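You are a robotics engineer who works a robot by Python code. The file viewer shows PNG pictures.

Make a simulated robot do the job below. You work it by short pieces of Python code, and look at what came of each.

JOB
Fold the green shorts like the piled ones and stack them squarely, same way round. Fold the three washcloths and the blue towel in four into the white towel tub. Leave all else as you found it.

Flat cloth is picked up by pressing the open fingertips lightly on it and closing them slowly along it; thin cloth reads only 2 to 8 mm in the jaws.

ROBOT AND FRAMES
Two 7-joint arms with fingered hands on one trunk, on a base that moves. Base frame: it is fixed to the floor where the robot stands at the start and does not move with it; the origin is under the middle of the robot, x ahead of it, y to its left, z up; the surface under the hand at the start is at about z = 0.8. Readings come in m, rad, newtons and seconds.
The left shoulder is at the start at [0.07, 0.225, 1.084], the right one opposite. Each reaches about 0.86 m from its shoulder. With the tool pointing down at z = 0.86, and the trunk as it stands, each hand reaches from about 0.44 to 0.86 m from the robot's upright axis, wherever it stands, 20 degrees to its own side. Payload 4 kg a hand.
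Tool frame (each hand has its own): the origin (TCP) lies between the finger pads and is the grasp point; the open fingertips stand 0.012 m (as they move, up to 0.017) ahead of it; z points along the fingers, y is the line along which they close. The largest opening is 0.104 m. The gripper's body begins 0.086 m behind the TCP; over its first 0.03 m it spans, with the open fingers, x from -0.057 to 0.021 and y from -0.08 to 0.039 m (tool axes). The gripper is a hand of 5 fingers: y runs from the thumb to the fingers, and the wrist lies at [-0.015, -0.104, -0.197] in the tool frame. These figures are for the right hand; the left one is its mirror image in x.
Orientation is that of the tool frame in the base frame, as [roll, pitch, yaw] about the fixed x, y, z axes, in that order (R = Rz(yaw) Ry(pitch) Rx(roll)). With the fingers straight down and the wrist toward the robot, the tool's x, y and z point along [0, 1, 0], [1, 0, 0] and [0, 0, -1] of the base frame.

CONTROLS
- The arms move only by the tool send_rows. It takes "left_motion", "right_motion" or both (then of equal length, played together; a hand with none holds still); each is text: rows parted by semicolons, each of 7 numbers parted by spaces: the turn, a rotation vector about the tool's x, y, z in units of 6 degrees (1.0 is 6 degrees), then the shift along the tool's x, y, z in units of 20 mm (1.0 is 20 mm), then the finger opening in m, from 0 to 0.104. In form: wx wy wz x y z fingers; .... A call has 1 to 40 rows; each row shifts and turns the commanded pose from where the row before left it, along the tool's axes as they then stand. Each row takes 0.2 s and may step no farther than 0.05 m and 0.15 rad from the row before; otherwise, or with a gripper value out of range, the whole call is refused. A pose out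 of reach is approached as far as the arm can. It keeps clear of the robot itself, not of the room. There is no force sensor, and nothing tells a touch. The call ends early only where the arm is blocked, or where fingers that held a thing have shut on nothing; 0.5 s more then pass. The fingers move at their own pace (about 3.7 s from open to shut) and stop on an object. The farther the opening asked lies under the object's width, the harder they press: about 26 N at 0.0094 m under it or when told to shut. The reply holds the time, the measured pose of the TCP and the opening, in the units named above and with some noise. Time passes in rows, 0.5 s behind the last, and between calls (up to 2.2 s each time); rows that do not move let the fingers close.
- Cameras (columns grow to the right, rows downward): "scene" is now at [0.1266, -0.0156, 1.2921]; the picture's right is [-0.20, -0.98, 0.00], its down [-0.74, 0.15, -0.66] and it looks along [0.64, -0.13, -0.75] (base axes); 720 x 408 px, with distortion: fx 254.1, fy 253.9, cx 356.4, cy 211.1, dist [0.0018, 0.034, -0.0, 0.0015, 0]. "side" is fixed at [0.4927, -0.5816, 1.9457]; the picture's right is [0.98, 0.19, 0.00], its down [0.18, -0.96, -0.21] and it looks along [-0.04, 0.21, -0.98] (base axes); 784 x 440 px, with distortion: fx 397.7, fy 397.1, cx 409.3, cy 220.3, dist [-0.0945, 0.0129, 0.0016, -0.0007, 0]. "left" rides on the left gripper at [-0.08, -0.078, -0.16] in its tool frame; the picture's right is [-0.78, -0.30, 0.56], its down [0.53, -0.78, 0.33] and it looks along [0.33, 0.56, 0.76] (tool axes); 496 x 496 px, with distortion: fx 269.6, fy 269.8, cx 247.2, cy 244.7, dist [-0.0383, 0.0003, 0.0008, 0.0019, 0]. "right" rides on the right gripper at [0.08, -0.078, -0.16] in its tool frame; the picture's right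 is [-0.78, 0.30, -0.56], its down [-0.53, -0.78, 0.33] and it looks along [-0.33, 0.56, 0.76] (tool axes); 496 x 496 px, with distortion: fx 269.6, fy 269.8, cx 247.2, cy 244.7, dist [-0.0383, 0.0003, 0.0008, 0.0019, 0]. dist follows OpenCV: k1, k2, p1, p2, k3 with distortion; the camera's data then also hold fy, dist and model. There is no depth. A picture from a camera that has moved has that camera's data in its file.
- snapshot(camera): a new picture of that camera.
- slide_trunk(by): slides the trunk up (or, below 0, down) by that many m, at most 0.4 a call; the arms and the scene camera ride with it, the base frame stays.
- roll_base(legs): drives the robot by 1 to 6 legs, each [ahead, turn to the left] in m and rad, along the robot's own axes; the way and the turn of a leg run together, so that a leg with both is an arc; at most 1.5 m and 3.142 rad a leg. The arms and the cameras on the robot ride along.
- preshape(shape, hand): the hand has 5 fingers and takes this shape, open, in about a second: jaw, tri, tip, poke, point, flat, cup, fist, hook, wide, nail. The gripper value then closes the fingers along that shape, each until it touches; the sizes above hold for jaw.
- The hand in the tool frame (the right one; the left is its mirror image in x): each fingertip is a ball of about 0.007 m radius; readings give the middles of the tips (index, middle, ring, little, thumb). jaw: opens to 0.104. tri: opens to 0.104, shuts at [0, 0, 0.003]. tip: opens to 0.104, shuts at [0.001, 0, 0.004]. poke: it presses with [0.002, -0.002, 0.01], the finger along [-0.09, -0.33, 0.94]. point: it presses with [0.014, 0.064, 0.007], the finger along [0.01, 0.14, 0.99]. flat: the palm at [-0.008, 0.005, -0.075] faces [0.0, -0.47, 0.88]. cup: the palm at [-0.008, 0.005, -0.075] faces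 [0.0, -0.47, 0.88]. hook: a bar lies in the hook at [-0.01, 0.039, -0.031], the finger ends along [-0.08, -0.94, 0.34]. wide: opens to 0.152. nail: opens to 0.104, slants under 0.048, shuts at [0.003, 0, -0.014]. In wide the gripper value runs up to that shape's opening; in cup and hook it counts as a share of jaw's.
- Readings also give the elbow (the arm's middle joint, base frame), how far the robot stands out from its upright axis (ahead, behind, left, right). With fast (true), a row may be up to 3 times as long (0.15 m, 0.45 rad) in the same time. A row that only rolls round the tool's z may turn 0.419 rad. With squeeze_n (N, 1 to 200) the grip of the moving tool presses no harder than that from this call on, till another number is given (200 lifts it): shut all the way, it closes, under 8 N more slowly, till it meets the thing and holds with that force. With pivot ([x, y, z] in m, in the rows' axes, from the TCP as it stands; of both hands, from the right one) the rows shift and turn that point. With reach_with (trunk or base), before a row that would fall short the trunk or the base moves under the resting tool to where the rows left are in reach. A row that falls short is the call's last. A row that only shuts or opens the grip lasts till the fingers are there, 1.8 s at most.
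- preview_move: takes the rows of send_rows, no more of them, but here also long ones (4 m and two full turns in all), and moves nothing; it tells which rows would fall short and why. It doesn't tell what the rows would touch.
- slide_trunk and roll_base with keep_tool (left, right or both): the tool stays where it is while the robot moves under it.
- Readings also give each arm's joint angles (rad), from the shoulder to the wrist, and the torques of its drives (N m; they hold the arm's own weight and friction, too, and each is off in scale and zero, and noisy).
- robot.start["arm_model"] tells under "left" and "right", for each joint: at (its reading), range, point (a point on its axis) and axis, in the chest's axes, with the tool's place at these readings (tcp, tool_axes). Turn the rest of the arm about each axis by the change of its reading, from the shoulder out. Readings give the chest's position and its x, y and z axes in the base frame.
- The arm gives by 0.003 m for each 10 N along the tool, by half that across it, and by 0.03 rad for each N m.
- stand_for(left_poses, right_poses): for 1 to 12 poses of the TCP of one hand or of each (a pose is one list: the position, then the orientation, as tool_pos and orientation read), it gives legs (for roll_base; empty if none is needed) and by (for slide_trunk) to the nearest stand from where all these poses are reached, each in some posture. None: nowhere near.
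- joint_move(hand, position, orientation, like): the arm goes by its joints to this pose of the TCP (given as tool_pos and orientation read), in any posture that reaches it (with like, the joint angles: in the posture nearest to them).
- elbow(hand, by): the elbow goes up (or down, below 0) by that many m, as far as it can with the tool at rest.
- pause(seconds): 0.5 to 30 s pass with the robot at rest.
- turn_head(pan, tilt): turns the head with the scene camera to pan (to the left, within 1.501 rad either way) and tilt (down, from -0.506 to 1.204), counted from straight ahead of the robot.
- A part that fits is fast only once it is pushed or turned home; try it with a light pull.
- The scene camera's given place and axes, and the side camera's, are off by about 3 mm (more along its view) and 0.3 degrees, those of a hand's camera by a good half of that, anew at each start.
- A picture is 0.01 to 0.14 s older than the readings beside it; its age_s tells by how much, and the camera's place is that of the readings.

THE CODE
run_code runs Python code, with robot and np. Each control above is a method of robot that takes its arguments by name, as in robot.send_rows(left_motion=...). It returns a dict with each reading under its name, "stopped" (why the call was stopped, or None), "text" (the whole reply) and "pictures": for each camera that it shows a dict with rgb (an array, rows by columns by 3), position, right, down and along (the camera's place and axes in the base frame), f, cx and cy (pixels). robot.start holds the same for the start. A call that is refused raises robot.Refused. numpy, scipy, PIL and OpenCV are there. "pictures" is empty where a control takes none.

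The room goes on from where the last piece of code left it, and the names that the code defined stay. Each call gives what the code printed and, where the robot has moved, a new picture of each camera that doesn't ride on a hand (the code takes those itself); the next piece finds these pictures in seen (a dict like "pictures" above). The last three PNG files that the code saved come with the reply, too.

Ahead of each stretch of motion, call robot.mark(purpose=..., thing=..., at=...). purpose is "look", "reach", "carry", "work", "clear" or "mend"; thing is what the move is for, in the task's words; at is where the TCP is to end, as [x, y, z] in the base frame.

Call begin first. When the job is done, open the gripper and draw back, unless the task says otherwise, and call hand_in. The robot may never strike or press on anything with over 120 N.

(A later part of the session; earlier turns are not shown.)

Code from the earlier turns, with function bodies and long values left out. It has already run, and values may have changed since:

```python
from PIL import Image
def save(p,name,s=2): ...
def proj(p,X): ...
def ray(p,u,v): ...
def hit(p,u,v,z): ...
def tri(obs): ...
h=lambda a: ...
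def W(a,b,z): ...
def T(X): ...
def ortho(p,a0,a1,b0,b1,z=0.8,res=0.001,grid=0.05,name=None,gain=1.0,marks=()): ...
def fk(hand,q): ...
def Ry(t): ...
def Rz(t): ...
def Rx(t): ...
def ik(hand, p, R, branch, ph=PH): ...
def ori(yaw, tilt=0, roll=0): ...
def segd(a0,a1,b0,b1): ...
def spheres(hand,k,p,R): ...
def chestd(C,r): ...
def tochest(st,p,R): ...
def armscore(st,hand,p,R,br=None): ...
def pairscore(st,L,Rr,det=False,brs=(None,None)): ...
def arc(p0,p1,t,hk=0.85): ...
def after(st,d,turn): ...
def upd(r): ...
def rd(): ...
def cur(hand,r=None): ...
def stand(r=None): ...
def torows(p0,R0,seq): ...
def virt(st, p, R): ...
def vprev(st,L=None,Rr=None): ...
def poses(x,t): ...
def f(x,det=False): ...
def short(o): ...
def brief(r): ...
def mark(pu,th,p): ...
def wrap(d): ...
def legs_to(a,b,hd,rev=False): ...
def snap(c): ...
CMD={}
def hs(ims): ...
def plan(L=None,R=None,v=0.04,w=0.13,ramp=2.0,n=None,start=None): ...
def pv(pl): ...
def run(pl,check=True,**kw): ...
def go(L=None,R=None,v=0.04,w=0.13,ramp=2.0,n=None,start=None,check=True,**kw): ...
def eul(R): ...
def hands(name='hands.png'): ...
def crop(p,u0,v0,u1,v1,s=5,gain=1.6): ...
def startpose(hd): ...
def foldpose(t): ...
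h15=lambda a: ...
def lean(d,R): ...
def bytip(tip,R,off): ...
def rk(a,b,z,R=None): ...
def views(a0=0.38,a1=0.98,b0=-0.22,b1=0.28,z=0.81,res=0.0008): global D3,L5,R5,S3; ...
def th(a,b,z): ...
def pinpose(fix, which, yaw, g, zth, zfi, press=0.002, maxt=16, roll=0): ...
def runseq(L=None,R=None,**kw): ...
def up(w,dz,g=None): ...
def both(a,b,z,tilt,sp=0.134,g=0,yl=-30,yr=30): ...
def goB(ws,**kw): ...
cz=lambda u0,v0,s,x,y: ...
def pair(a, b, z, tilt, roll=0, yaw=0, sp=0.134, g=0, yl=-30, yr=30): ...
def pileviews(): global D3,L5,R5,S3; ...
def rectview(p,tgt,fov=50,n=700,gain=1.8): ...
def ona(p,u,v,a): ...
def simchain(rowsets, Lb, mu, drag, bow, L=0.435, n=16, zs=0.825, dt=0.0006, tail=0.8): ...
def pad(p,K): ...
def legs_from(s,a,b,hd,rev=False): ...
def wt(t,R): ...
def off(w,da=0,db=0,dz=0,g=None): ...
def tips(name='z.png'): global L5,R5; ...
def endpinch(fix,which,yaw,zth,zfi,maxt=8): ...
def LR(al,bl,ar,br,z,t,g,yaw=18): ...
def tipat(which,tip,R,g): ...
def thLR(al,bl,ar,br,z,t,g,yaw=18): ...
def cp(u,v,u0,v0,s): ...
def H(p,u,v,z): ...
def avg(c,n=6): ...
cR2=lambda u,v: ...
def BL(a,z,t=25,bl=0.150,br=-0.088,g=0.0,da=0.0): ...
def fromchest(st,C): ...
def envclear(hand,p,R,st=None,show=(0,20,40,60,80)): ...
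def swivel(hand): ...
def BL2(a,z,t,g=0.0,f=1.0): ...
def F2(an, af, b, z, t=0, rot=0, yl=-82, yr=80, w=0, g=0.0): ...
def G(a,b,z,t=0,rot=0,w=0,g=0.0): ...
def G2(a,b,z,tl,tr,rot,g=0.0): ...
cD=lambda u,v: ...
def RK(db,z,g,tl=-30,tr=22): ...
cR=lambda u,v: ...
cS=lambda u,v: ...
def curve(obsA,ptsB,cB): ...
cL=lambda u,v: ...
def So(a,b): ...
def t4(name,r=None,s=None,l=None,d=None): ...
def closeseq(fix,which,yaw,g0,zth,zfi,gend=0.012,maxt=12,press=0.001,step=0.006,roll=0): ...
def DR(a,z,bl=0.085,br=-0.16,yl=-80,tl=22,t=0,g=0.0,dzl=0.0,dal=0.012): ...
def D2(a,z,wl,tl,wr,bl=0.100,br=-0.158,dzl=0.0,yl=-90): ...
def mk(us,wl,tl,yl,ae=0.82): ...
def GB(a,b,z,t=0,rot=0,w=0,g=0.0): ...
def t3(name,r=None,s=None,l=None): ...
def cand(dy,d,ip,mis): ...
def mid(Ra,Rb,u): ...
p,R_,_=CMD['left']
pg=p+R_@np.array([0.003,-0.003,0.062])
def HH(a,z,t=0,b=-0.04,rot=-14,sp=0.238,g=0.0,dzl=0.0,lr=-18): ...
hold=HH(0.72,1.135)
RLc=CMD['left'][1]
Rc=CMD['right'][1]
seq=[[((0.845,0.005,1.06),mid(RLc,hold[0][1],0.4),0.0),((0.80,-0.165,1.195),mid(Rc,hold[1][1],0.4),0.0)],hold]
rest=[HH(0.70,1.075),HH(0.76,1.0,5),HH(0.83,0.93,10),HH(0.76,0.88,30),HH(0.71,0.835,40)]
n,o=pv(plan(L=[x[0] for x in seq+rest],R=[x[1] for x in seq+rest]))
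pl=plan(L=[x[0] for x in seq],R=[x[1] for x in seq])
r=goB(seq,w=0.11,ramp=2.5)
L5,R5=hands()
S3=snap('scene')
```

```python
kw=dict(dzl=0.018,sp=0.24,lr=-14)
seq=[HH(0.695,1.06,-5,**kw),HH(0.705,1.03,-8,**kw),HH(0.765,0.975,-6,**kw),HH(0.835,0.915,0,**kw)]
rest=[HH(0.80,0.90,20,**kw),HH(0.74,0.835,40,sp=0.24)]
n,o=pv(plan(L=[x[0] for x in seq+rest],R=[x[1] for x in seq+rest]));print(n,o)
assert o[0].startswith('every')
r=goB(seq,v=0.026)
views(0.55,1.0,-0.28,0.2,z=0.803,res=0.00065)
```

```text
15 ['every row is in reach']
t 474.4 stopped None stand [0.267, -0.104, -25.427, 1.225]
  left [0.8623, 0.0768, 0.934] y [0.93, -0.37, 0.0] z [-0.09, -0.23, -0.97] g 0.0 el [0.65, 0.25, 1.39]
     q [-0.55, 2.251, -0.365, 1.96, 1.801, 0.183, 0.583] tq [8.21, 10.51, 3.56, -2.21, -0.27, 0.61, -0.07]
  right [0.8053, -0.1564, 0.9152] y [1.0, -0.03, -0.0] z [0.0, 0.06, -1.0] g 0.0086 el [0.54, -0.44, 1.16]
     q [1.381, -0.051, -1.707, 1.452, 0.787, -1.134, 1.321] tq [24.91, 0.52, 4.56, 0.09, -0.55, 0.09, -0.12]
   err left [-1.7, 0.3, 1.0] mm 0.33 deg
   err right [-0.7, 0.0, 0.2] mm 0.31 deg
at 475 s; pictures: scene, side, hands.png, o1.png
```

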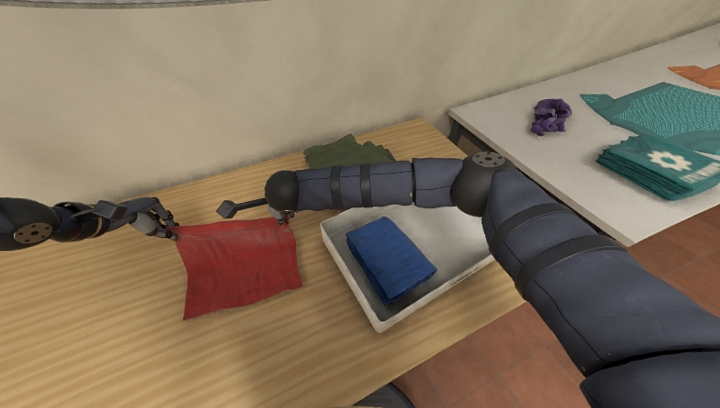

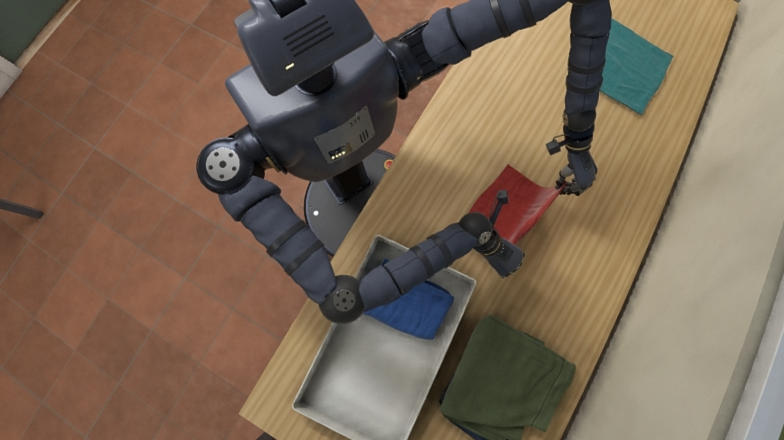

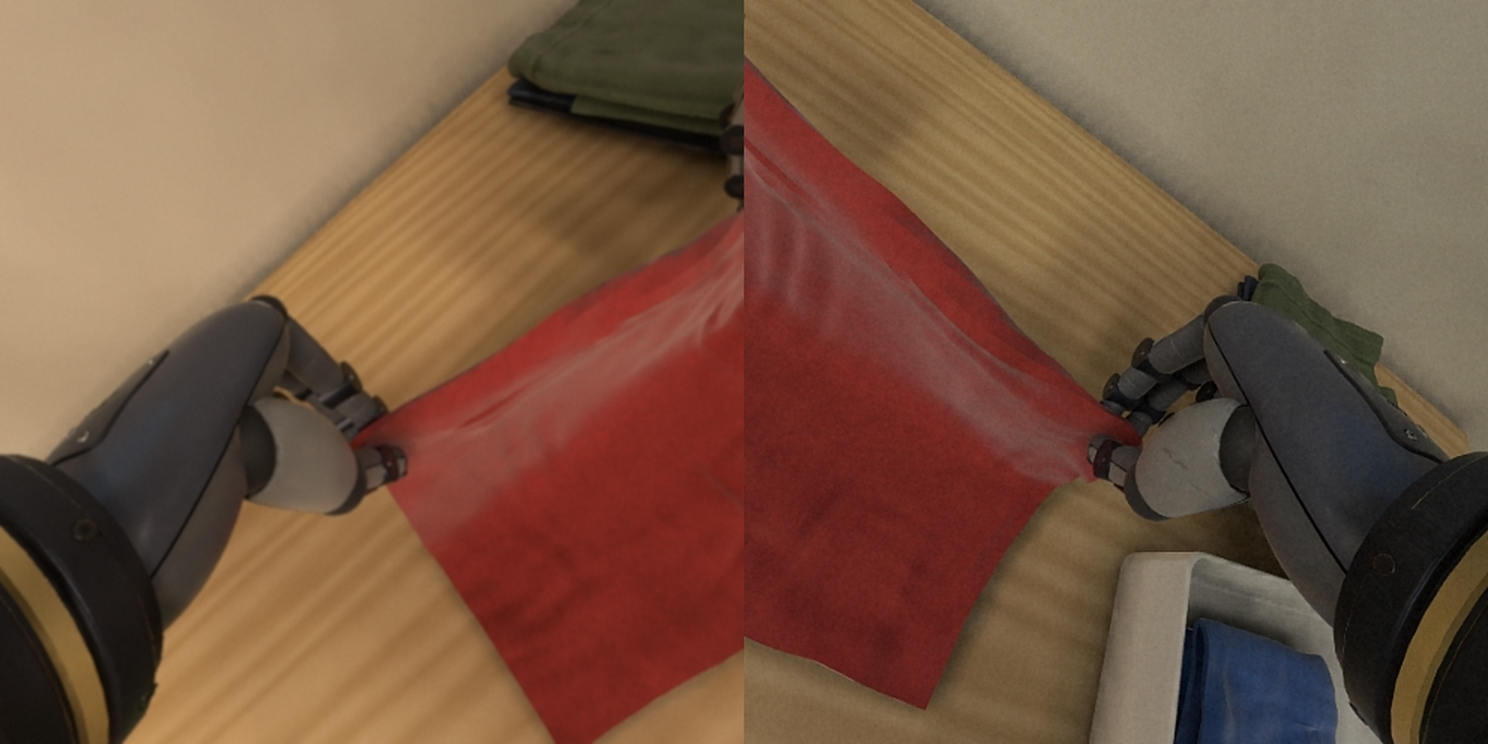

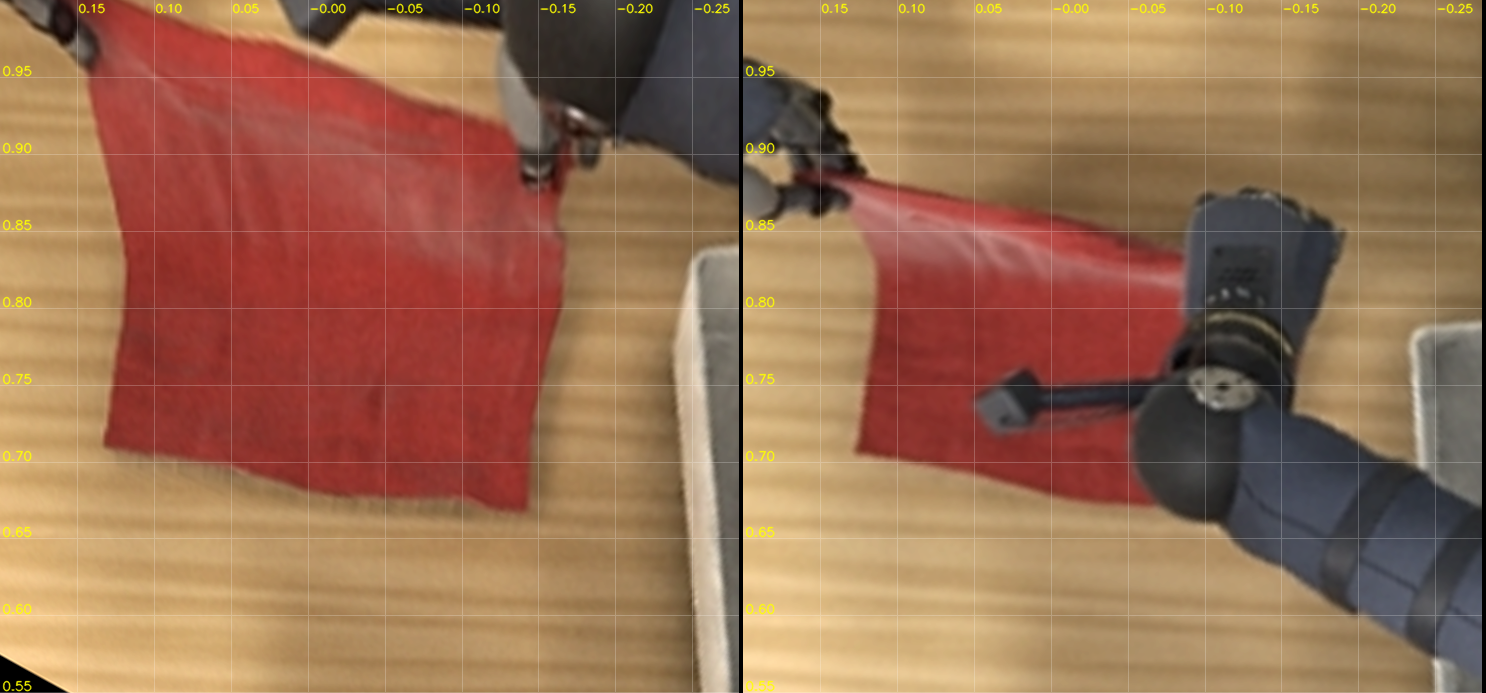

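```python
def PP(pl,pr,t,g=0.0,rot=-9,lr=-12):
    Q=Rz(np.radians(rot));return [(np.array(pl),Q@wt(t,ori(-10,0,lr)),g),(np.array(pr),Q@wt(t,ori(10,0,4)),g)]
seq=[PP((0.80,0.094,0.915),(0.768,-0.143,0.897),16),PP((0.748,0.105,0.868),(0.727,-0.134,0.86),33),PP((0.724,0.109,0.828),(0.709,-0.131,0.829),42)]
for s in seq[1:]: print(envclear('left',s[0][0],s[0][1],show=(60,80)),envclear('right',s[1][0],s[1][1],show=(60,80)))
mark('work','red washcloth',seq[-1][1][0])
r=goB(seq,v=0.022)
views(0.55,1.0,-0.28,0.2,z=0.806,res=0.00065)
```

```text
([(60, 0.34, 0.083), (80, 0.34, 0.083)], 'cam', 0.339, 0.137) ([(60, 0.056, 0.075), (80, 0.079, 0.075)], 'cam', 0.187, 0.12)
([(60, 0.344, 0.032), (80, 0.344, 0.032)], 'cam', 0.338, 0.07) ([(60, 0.015, 0.033), (80, 0.034, 0.033)], 'cam', 0.182, 0.062)
t 477.3 stopped None stand [0.267, -0.104, -25.431, 1.224]
  left [0.7221, 0.1091, 0.8285] y [0.7, -0.29, 0.66] z [0.59, -0.29, -0.75] g 0.0 el [0.54, 0.38, 1.17]
     q [-0.784, 1.428, -0.588, 2.059, 1.714, 1.182, -0.583] tq [0.5, 9.32, 2.74, 2.93, -0.51, 1.1, 0.02]
  right [0.7085, -0.1311, 0.8297] y [0.75, 0.06, 0.66] z [0.66, -0.04, -0.75] g 0.0086 el [0.47, -0.44, 1.01]
     q [0.909, 0.017, -2.046, 1.691, -0.574, -1.452, 1.78] tq [18.57, -2.07, 4.55, 2.73, -0.61, -0.62, -0.17]
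   err left [-1.9, 0.1, 0.5] mm 0.45 deg
   err right [-0.5, -0.1, 0.7] mm 0.36 deg
at 477 s; pictures: scene, side, hands.png, o1.png
```

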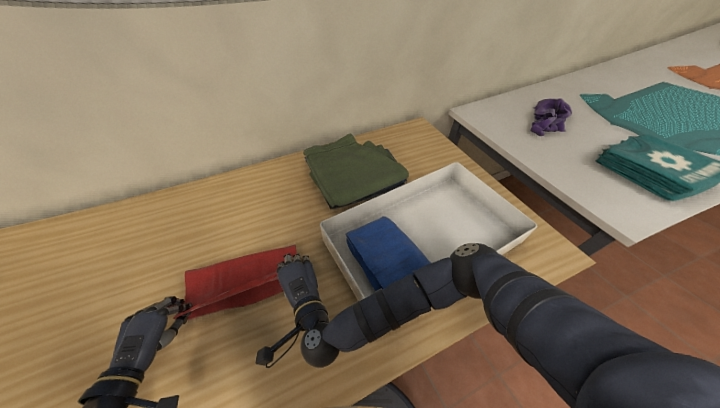

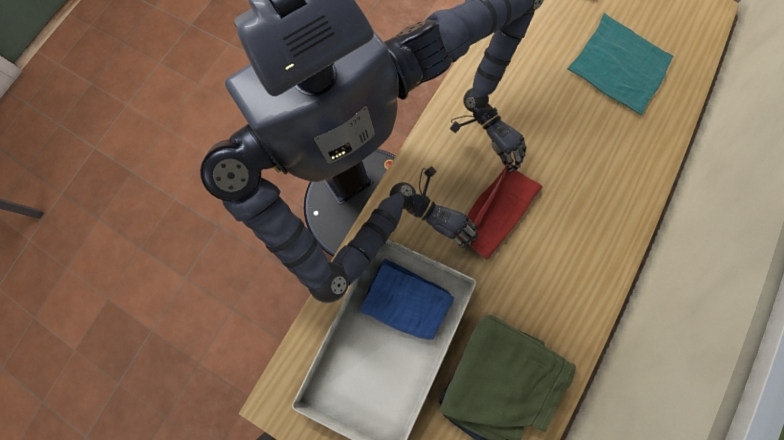

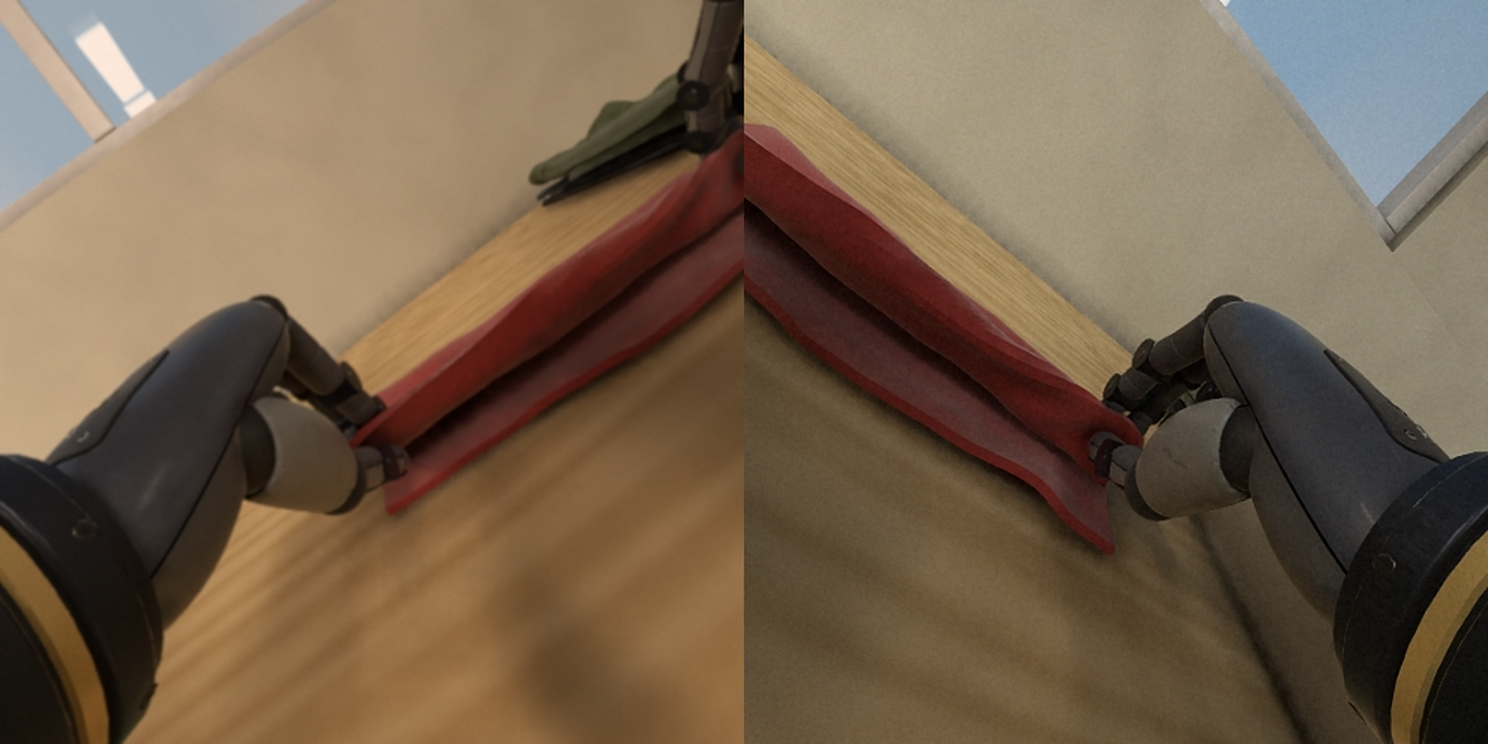

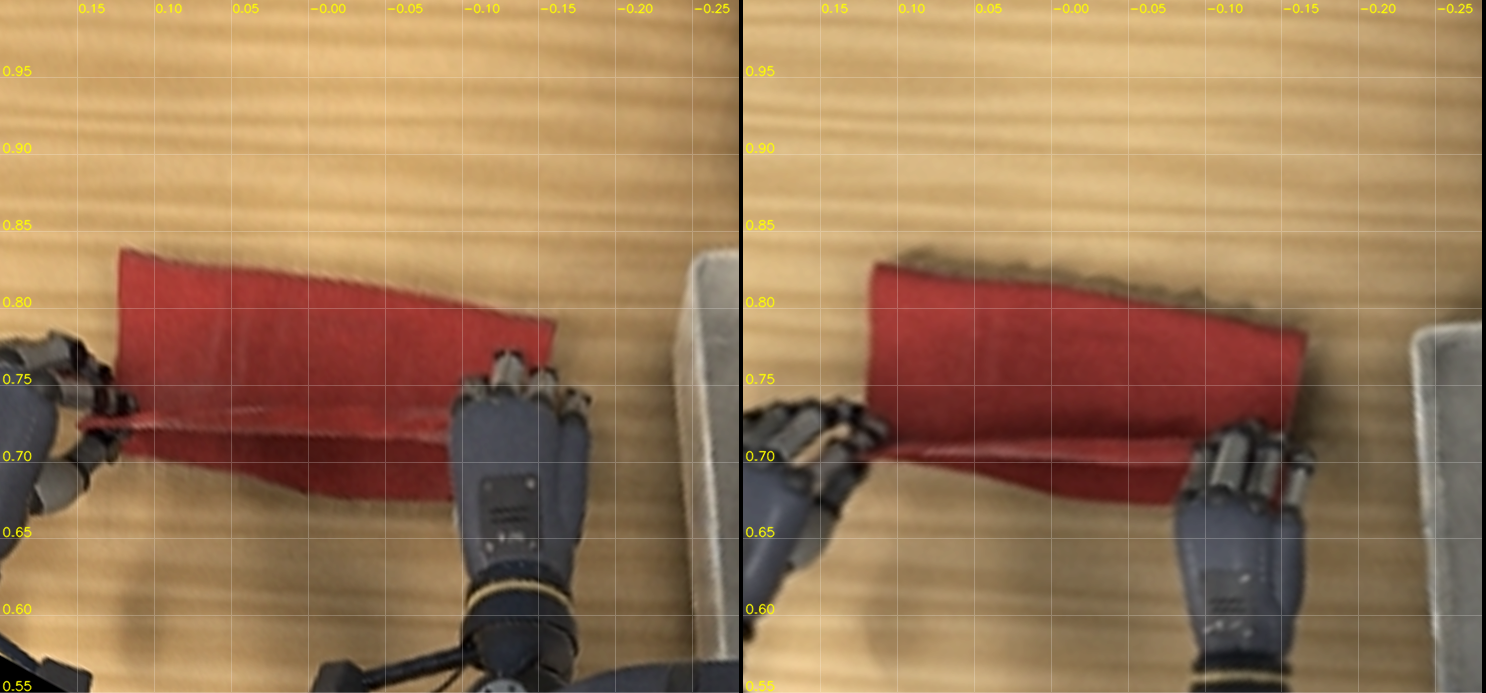

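```python
pl,Rl=CMD['left'][:2];pr,Rr_=CMD['right'][:2];g=0.034
mark('clear','red washcloth',pr+[-0.04,0,0.05])
r=runseq(L=[(pl+[0,0,0.002*k],Rl,g) for k in (1,2,3,3)],R=[(pr+[0,0,0.002*k],Rr_,g) for k in (1,2,3,3)])
seq=[[(pl+[-0.026,0.012,0.022],Rl,g),(pr+[-0.034,0.002,0.018],Rr_,g)],
     [(pl+[-0.03,0.05,0.07],wt(32,ori(-22,0,-10)),0.045),(pr+[-0.045,0.005,0.06],wt(30,ori(14,0,3)),0.045)],
     [((0.72,0.22,0.93),wt(22,ori(-25,0,-6)),0.05),((0.70,-0.085,0.90),wt(12,ori(48,0,0)),0.054)],
     [((0.75,0.25,0.94),wt(15,ori(-28,0,-4)),0.05),((0.742,-0.03,0.875),ori(80),0.054)]]
print(pv(plan(L=[x[0] for x in seq],R=[x[1] for x in seq])))
mark('reach','red washcloth',seq[-1][1][0])
r=goB(seq,v=0.03)
views(0.55,1.0,-0.28,0.2,z=0.808,res=0.00065)
```

```text
t 478.4 stopped None stand [0.267, -0.104, -25.423, 1.224]
  left [0.7229, 0.1094, 0.8345] y [0.69, -0.28, 0.66] z [0.59, -0.3, -0.75] g 0.0348 el [0.55, 0.37, 1.18]
     q [-0.794, 1.452, -0.588, 2.073, 1.717, 1.203, -0.578] tq [1.2, 8.52, 3.44, 4.0, -1.09, 0.92, 0.12]
  right [0.7087, -0.1318, 0.8352] y [0.75, 0.06, 0.66] z [0.66, -0.04, -0.75] g 0.0348 el [0.46, -0.44, 1.0]
     q [0.867, 0.045, -1.984, 1.71, -0.607, -1.426, 1.721] tq [17.22, -3.25, 4.4, 4.75, -0.72, -0.1, -0.09]
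   err left [-1.1, 0.4, 0.5] mm 0.31 deg
   err right [-0.3, -0.8, 0.2] mm 0.31 deg
(15, ['every row is in reach'])
t 482.0 stopped None stand [0.267, -0.104, -25.427, 1.225]
  left [0.7482, 0.2496, 0.9411] y [0.85, -0.47, 0.23] z [0.23, -0.06, -0.97] g 0.0492 el [0.66, 0.22, 1.4]
     q [-0.658, 2.391, -1.136, 2.152, 1.819, 1.176, 0.122] tq [5.7, 10.38, -0.86, -0.57, -0.26, 1.12, 0.08]
  right [0.7409, -0.0308, 0.8754] y [0.17, 0.99, 0.0] z [-0.0, 0.0, -1.0] g 0.0522 el [0.55, -0.38, 1.14]
     q [1.293, -0.251, -1.726, 1.119, 1.721, -0.812, -0.604] tq [23.23, -1.63, 5.33, 1.34, 0.38, 0.87, -0.12]
   err left [-1.8, -0.4, 1.1] mm 0.36 deg
   err right [-1.1, -0.8, 0.4] mm 0.26 deg
at 482 s; pictures: scene, side, hands.png, o1.png
```

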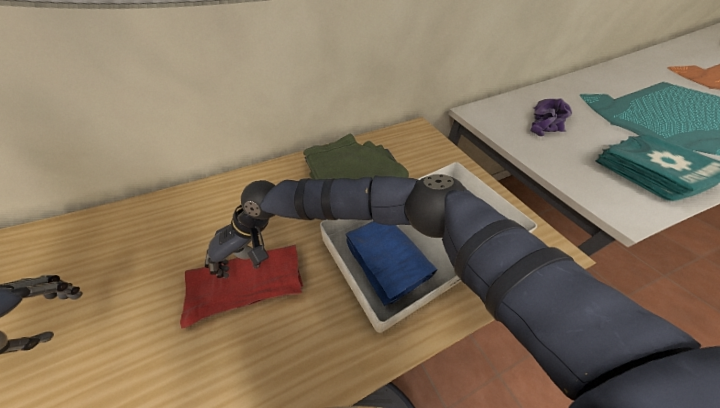

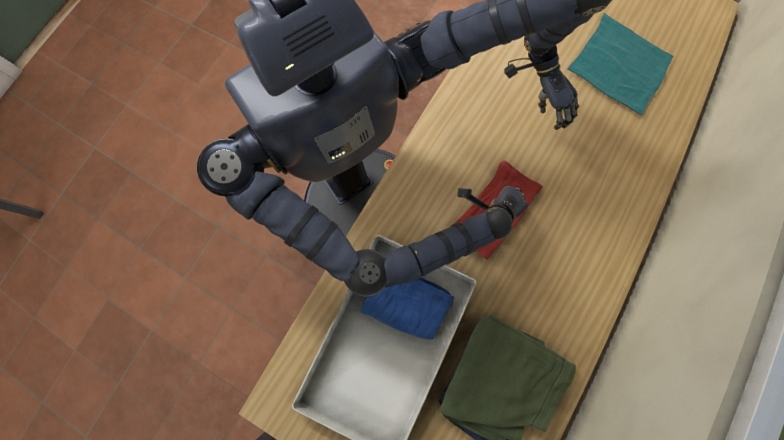

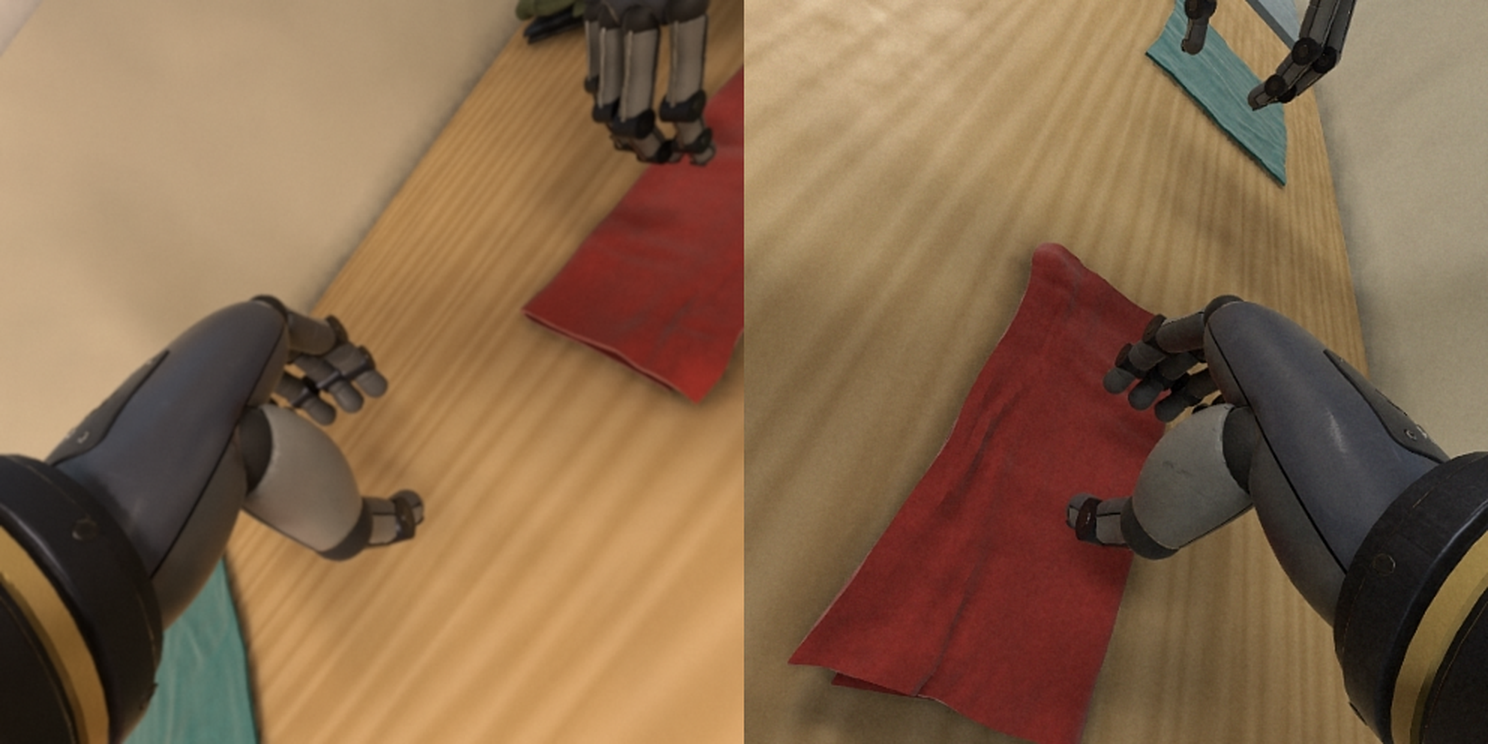

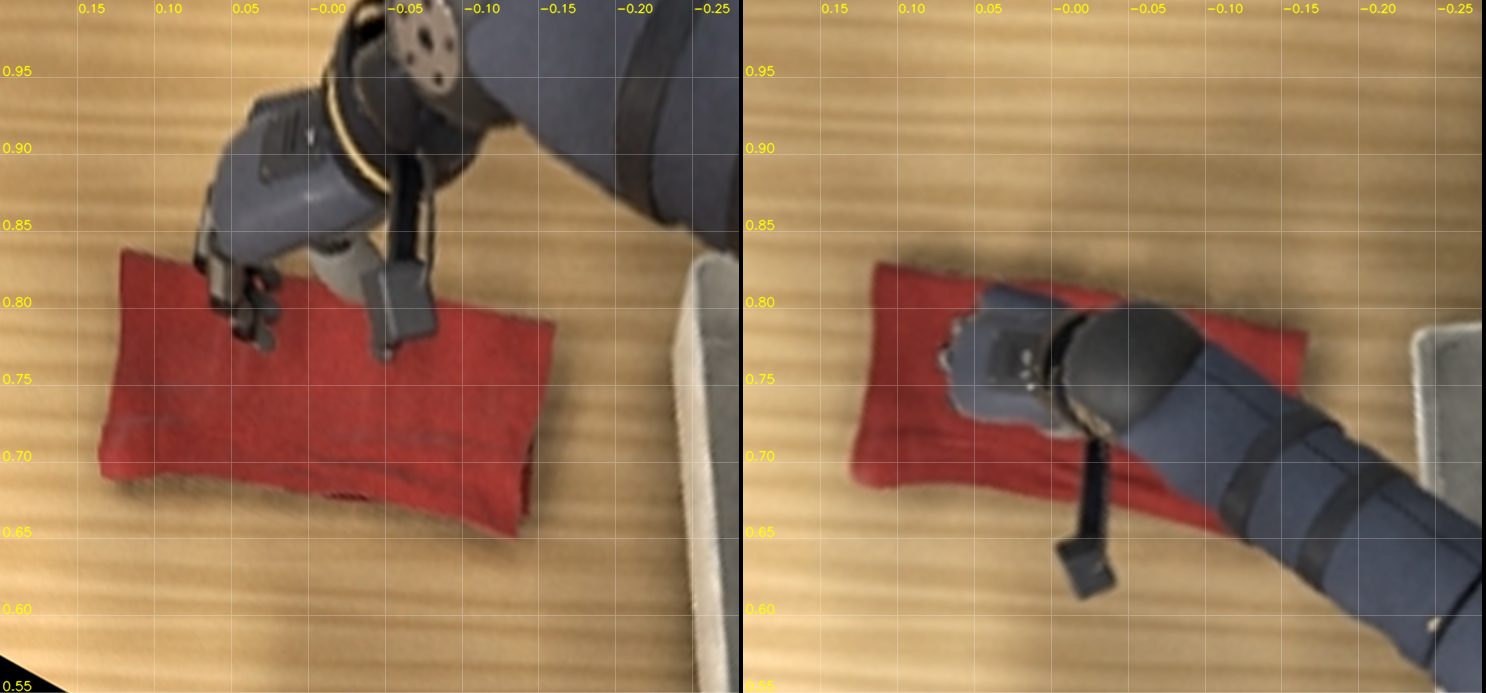

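```python
print('NR top',H(R5,(790-744)/1.5,662/1.5,0.81),'NR bot',H(R5,(832-744)/1.5,683/1.5,0.803),'NL',H(R5,(1040-744)/1.5,246/1.5,0.81),'L: FL',H(L5,524/1.5,311/1.5,0.808),'NL',H(L5,697/1.5,402/1.5,0.806))
fR=(0.737,-0.0115);yR=81.5;g0=0.056
wR=pinpose(fR,'m',yR,g0,0.812,0.812)
r=go(R=[up(wR,0.02),wR],v=0.022)
tips()
```

```text
NR top [ 0.654 -0.139  0.81 ] NR bot [ 0.672 -0.146  0.803] NL [0.694 0.119 0.81 ] L: FL [0.837 0.108 0.808] NL [0.693 0.131 0.806]
t 483.3 stopped None stand [0.267, -0.104, -25.427, 1.224]
  left [0.7474, 0.2502, 0.9419] y [0.86, -0.46, 0.23] z [0.23, -0.06, -0.97] g 0.0492 el [0.66, 0.22, 1.4]
     q [-0.656, 2.395, -1.14, 2.154, 1.817, 1.18, 0.126] tq [5.82, 10.2, -0.58, -0.51, -0.15, 0.99, 0.08]
  right [0.7366, -0.012, 0.8162] y [0.15, 0.99, 0.01] z [0.0, 0.01, -1.0] g 0.055 el [0.53, -0.34, 1.07]
     q [1.059, -0.318, -1.602, 0.953, 1.529, -0.867, -0.742] tq [17.83, -3.7, 3.0, 1.72, 0.14, 0.49, -0.16]
   err right [-0.4, -0.7, 2.7] mm 0.15 deg
at 483 s; pictures: scene, side, z.png
```

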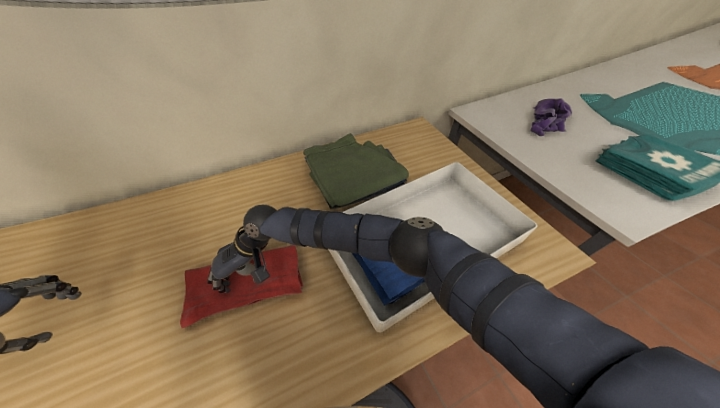

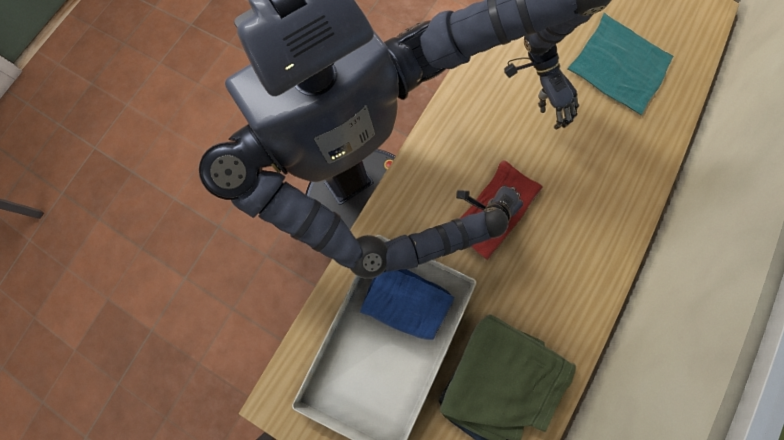

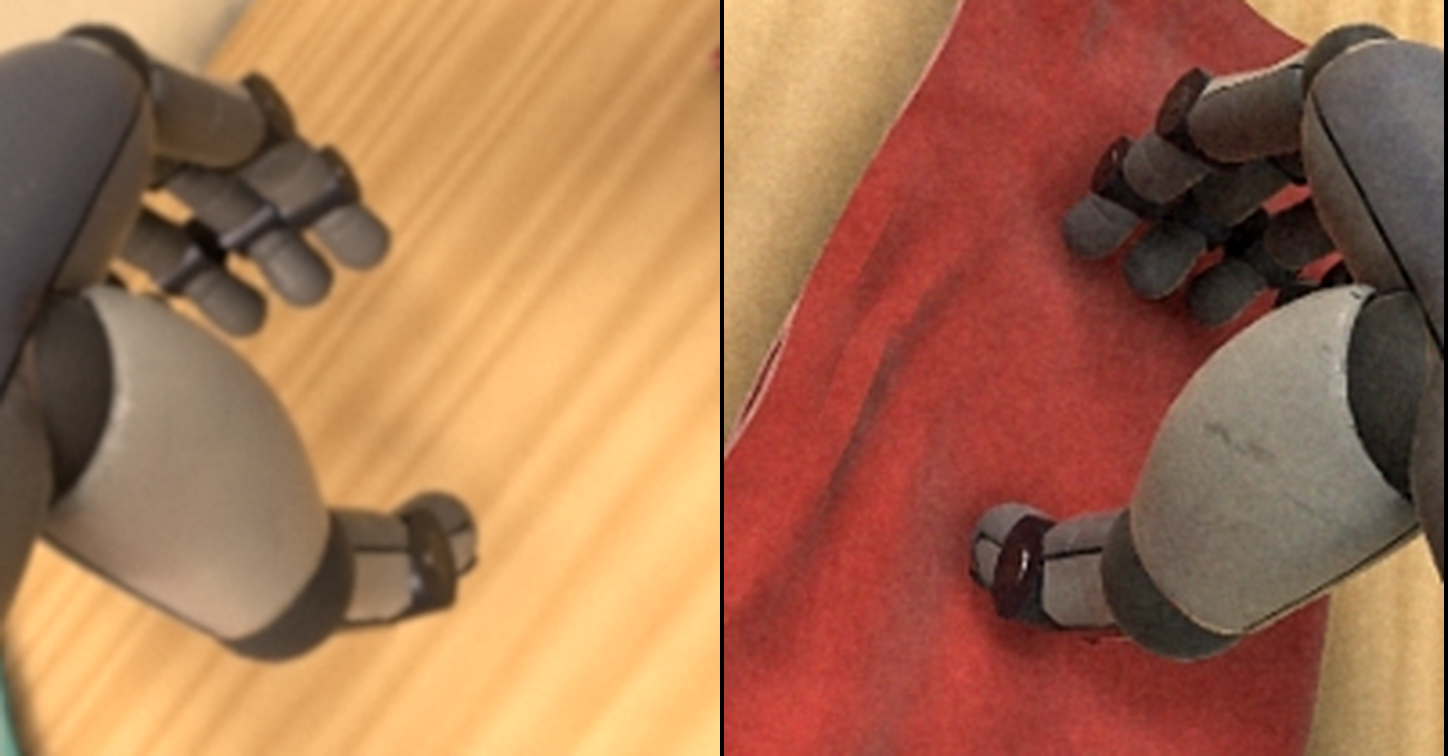

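```python
mark('work','red washcloth',wR[0])
r=runseq(R=closeseq(fR,'m',yR,g0,0.8125,0.8125,gend=0.010,step=0.006))
print([l for l in r['text'].split('\n') if 'tip' in l][1])
views(0.55,1.0,-0.28,0.2,z=0.808,res=0.00065)
```

```text
t 485.6 stopped None stand [0.267, -0.104, -25.431, 1.224]
  left [0.7478, 0.2502, 0.9417] y [0.86, -0.46, 0.23] z [0.23, -0.06, -0.97] g 0.0492 el [0.66, 0.22, 1.4]
     q [-0.656, 2.395, -1.14, 2.154, 1.817, 1.18, 0.126] tq [5.59, 10.18, -0.81, -0.51, -0.18, 0.95, 0.19]
  right [0.7364, -0.0126, 0.8178] y [0.14, 0.99, 0.04] z [0.0, 0.04, -1.0] g 0.0172 el [0.53, -0.35, 1.07]
     q [1.051, -0.298, -1.588, 0.974, 1.536, -0.857, -0.757] tq [21.16, -4.86, 4.27, 2.72, 0.24, 0.82, -0.05]
   err right [-0.6, -1.2, 0.8] mm 0.24 deg
right_fingertips: [[0.0055, 0.0152, 0.0039], [-0.011, 0.0152, 0.0027], [-0.0275, 0.0123, 0.0011], [-0.043, 0.0125, -0.0123], [0.0009, -0.0071, 0.001]]
at 486 s; pictures: scene, side, hands.png, o1.png
```

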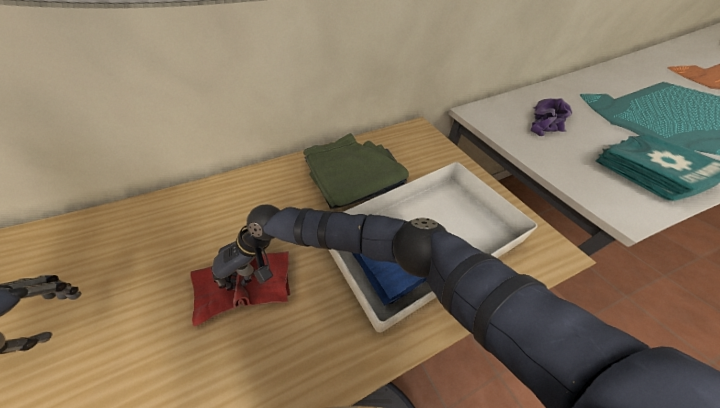

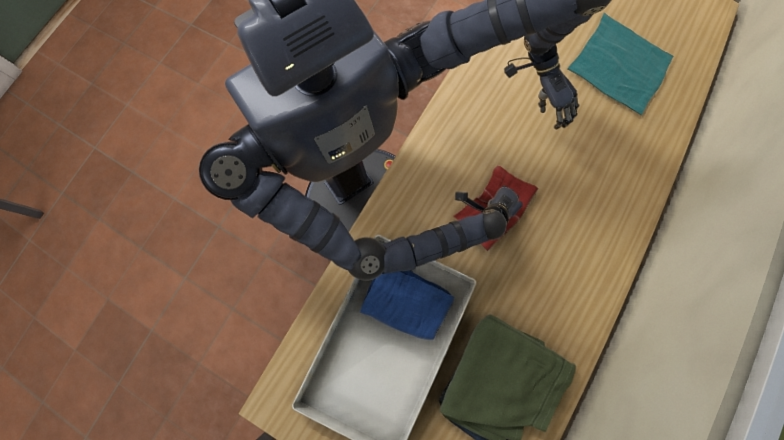

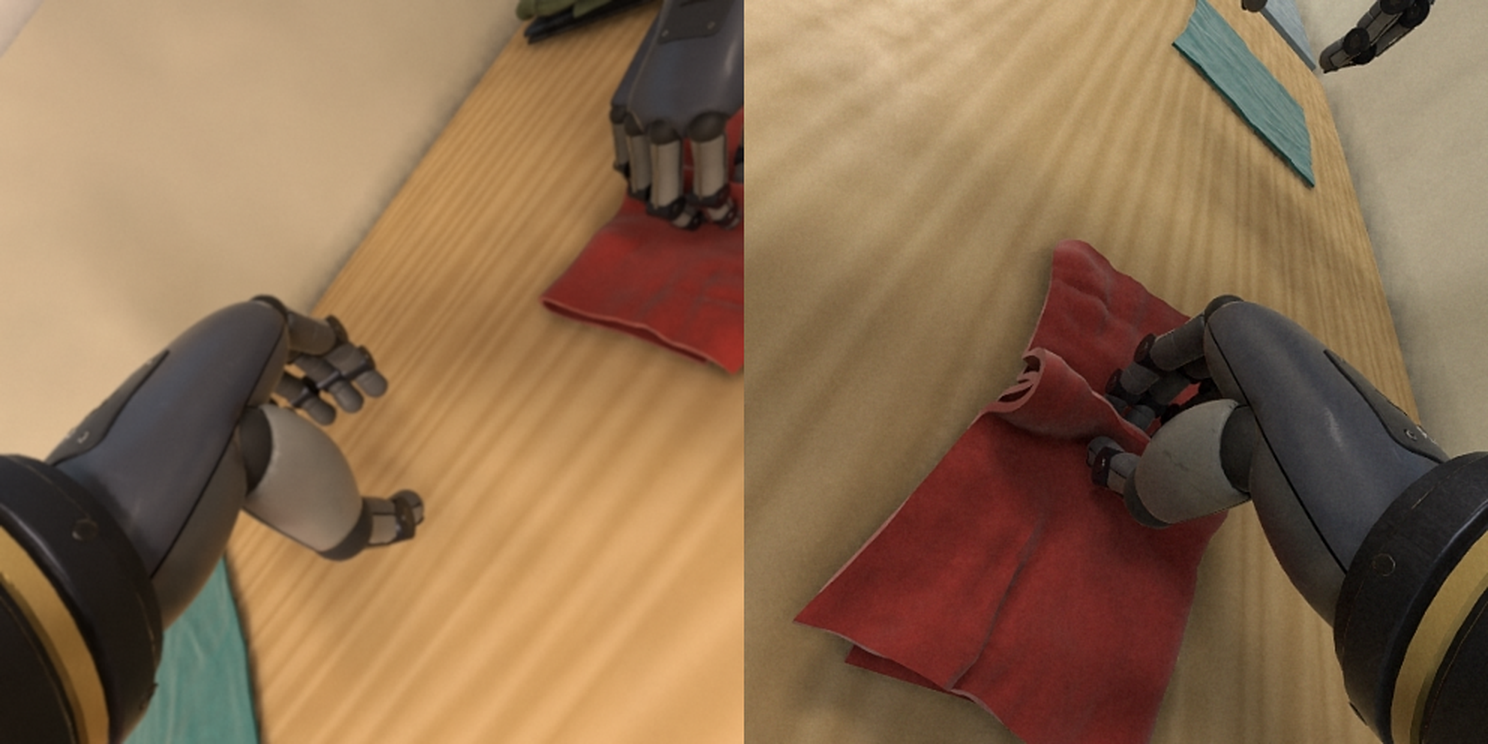

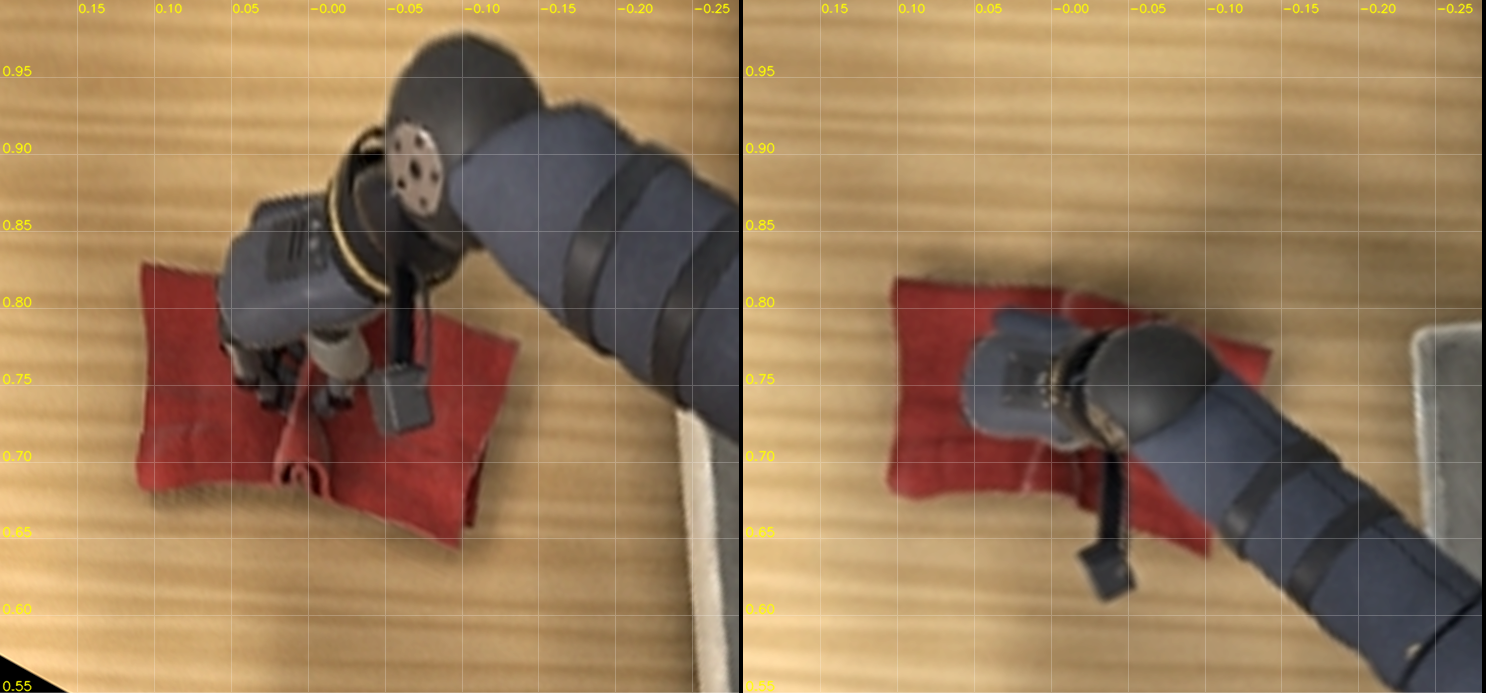

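```python
p,R_,_=CMD['right']
def RP_(a,b,z,t,yaw=94,g=0.0): return ((a,b,z),ori(yaw,t),g)
Rw=[(p+[0,0,0.006],R_,0.0),RP_(0.735,-0.018,0.89,0,82),RP_(0.725,-0.05,0.99,0,83),RP_(0.70,-0.2,1.05,-4,86),RP_(0.67,-0.5,1.05,-16,92),RP_(0.662,-0.665,1.0,-28),RP_(0.662,-0.68,0.955,-33)]
rest=[RP_(0.662,-0.68,0.925,-36),RP_(0.66,-0.64,0.915,-38),RP_(0.657,-0.595,0.885,-40),RP_(0.655,-0.56,0.832,-40)]
print(pv(plan(R=Rw+rest)))
for w in [Rw[-1]]+rest: print(envclear('right',w[0],w[1],show=(60,80)))
mark('carry','red washcloth',rest[-1][0])
r=go(R=Rw,v=0.036,ramp=4)
R5=snap('right');S3=snap('scene');D3=snap('side')
Image.fromarray(hs([crop(S3,340,130,540,330,3.7,1.2),crop(R5,60,200,356,496,2.5,1.5)])).save('s.png')
```

```text
(29, ['every row is in reach'])
([(60, 0.148, 0.191), (80, 0.148, 0.191)], 'cam', 0.234, 0.302)
([(60, 0.124, 0.16), (80, 0.124, 0.16)], 'cam', 0.203, 0.27)
([(60, 0.14, 0.148), (80, 0.14, 0.148)], 'cam', 0.193, 0.259)
([(60, 0.122, 0.117), (80, 0.122, 0.117)], 'cam', 0.163, 0.228)
([(60, 0.1, 0.064), (80, 0.1, 0.064)], 'cam', 0.114, 0.175)
t 491.9 stopped None stand [0.267, -0.104, -25.427, 1.224]
  left [0.7479, 0.2499, 0.9416] y [0.86, -0.46, 0.23] z [0.23, -0.06, -0.97] g 0.0492 el [0.66, 0.22, 1.4]
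     q [-0.658, 2.391, -1.138, 2.152, 1.819, 1.178, 0.124] tq [5.45, 10.37, -0.08, -0.96, -0.19, 0.97, 0.04]
  right [0.6623, -0.681, 0.9561] y [-0.06, 0.84, -0.54] z [0.04, -0.54, -0.84] g 0.0128 el [0.37, -0.64, 1.2]
     q [1.461, 0.771, -1.527, 1.213, 1.578, -1.517, -1.651] tq [27.66, 2.46, 5.47, 0.48, 0.23, 0.26, -0.07]
   err right [0.3, -1.0, 1.1] mm 0.26 deg
at 492 s; pictures: scene, side, s.png
```

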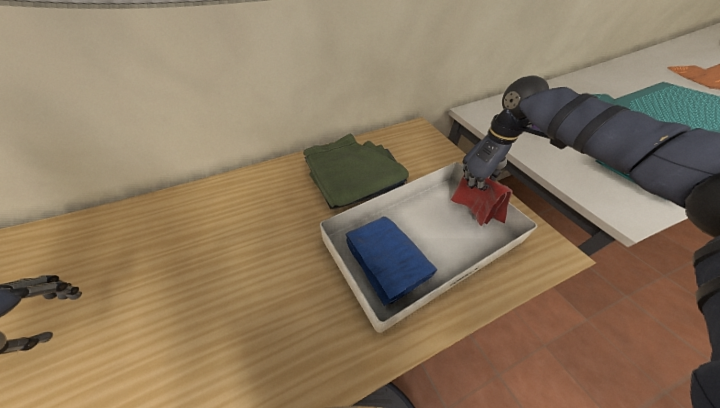

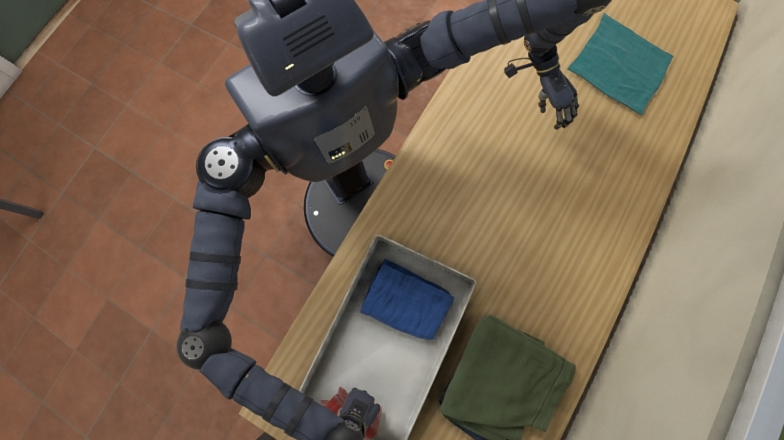

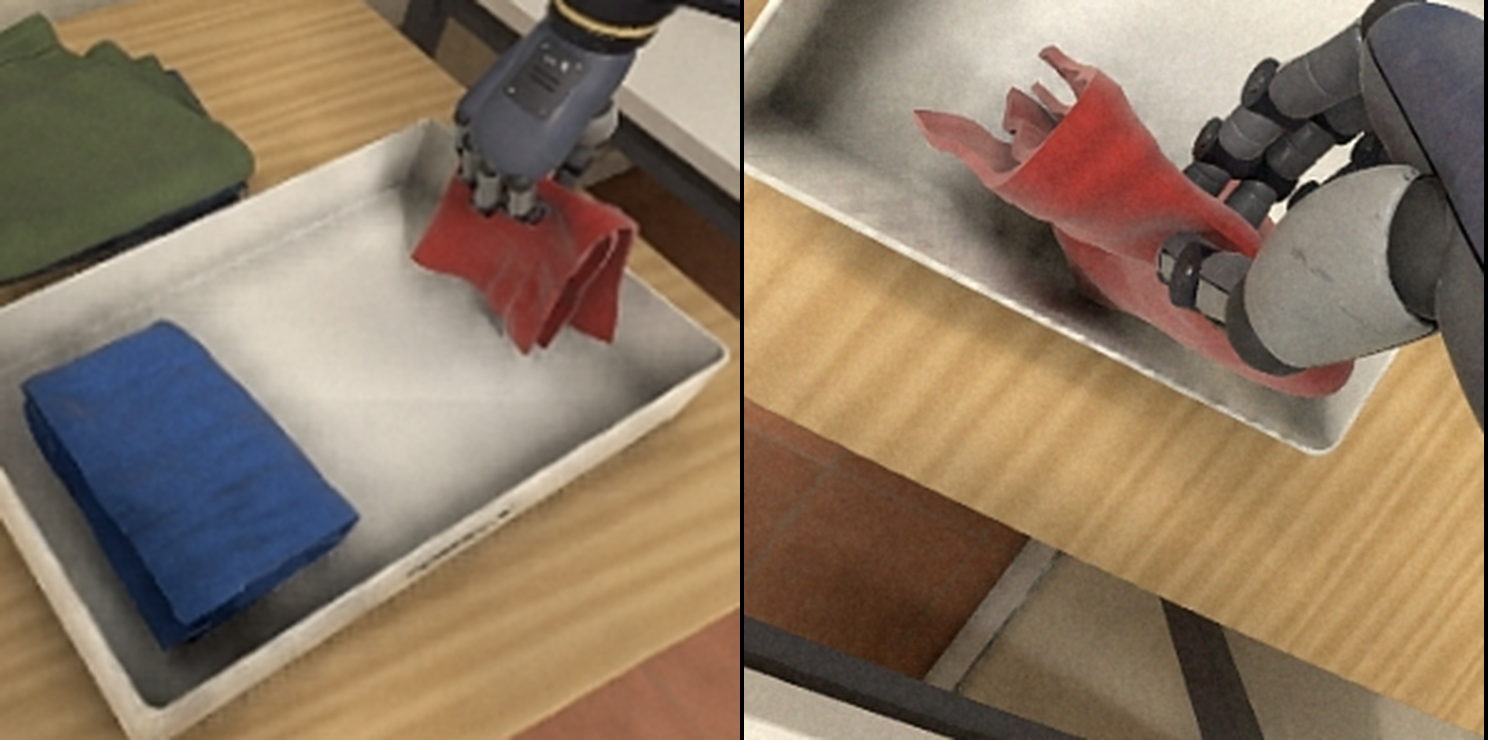

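```python
R5=snap('right');S3=snap('scene');D3=snap('side')
Image.fromarray(hs([crop(S3,430,160,530,240,7.4,1.3),crop(R5,110,200,270,328,4.6,1.5)])).save('s.png')
for nm,r_,s_ in (('lead',(1050,47),(525,352)),('trail',(915,112),(612,343))):
    X,e=tri([(R5,*cp(r_[0]-744,r_[1],60,200,2.5)),(S3,*cp(*s_,340,130,3.7))]);print(nm,T(X).round(3),e)
print([H(S3,*cp(415,258,340,130,3.7),z).round(3) for z in (0.83,0.85,0.87)])
```

```text
lead [ 0.608 -0.664  0.831] [array([-1.4, -0.5]), array([-0.5, -0.3])]
trail [ 0.581 -0.718  0.844] [array([-1.3, -0.3]), array([-0.5, -0.2])]
[array([ 0.72, -0.65,  0.83]), array([ 0.709, -0.634,  0.85 ]), array([ 0.698, -0.617,  0.87 ])]
at 493 s; pictures: s.png
```

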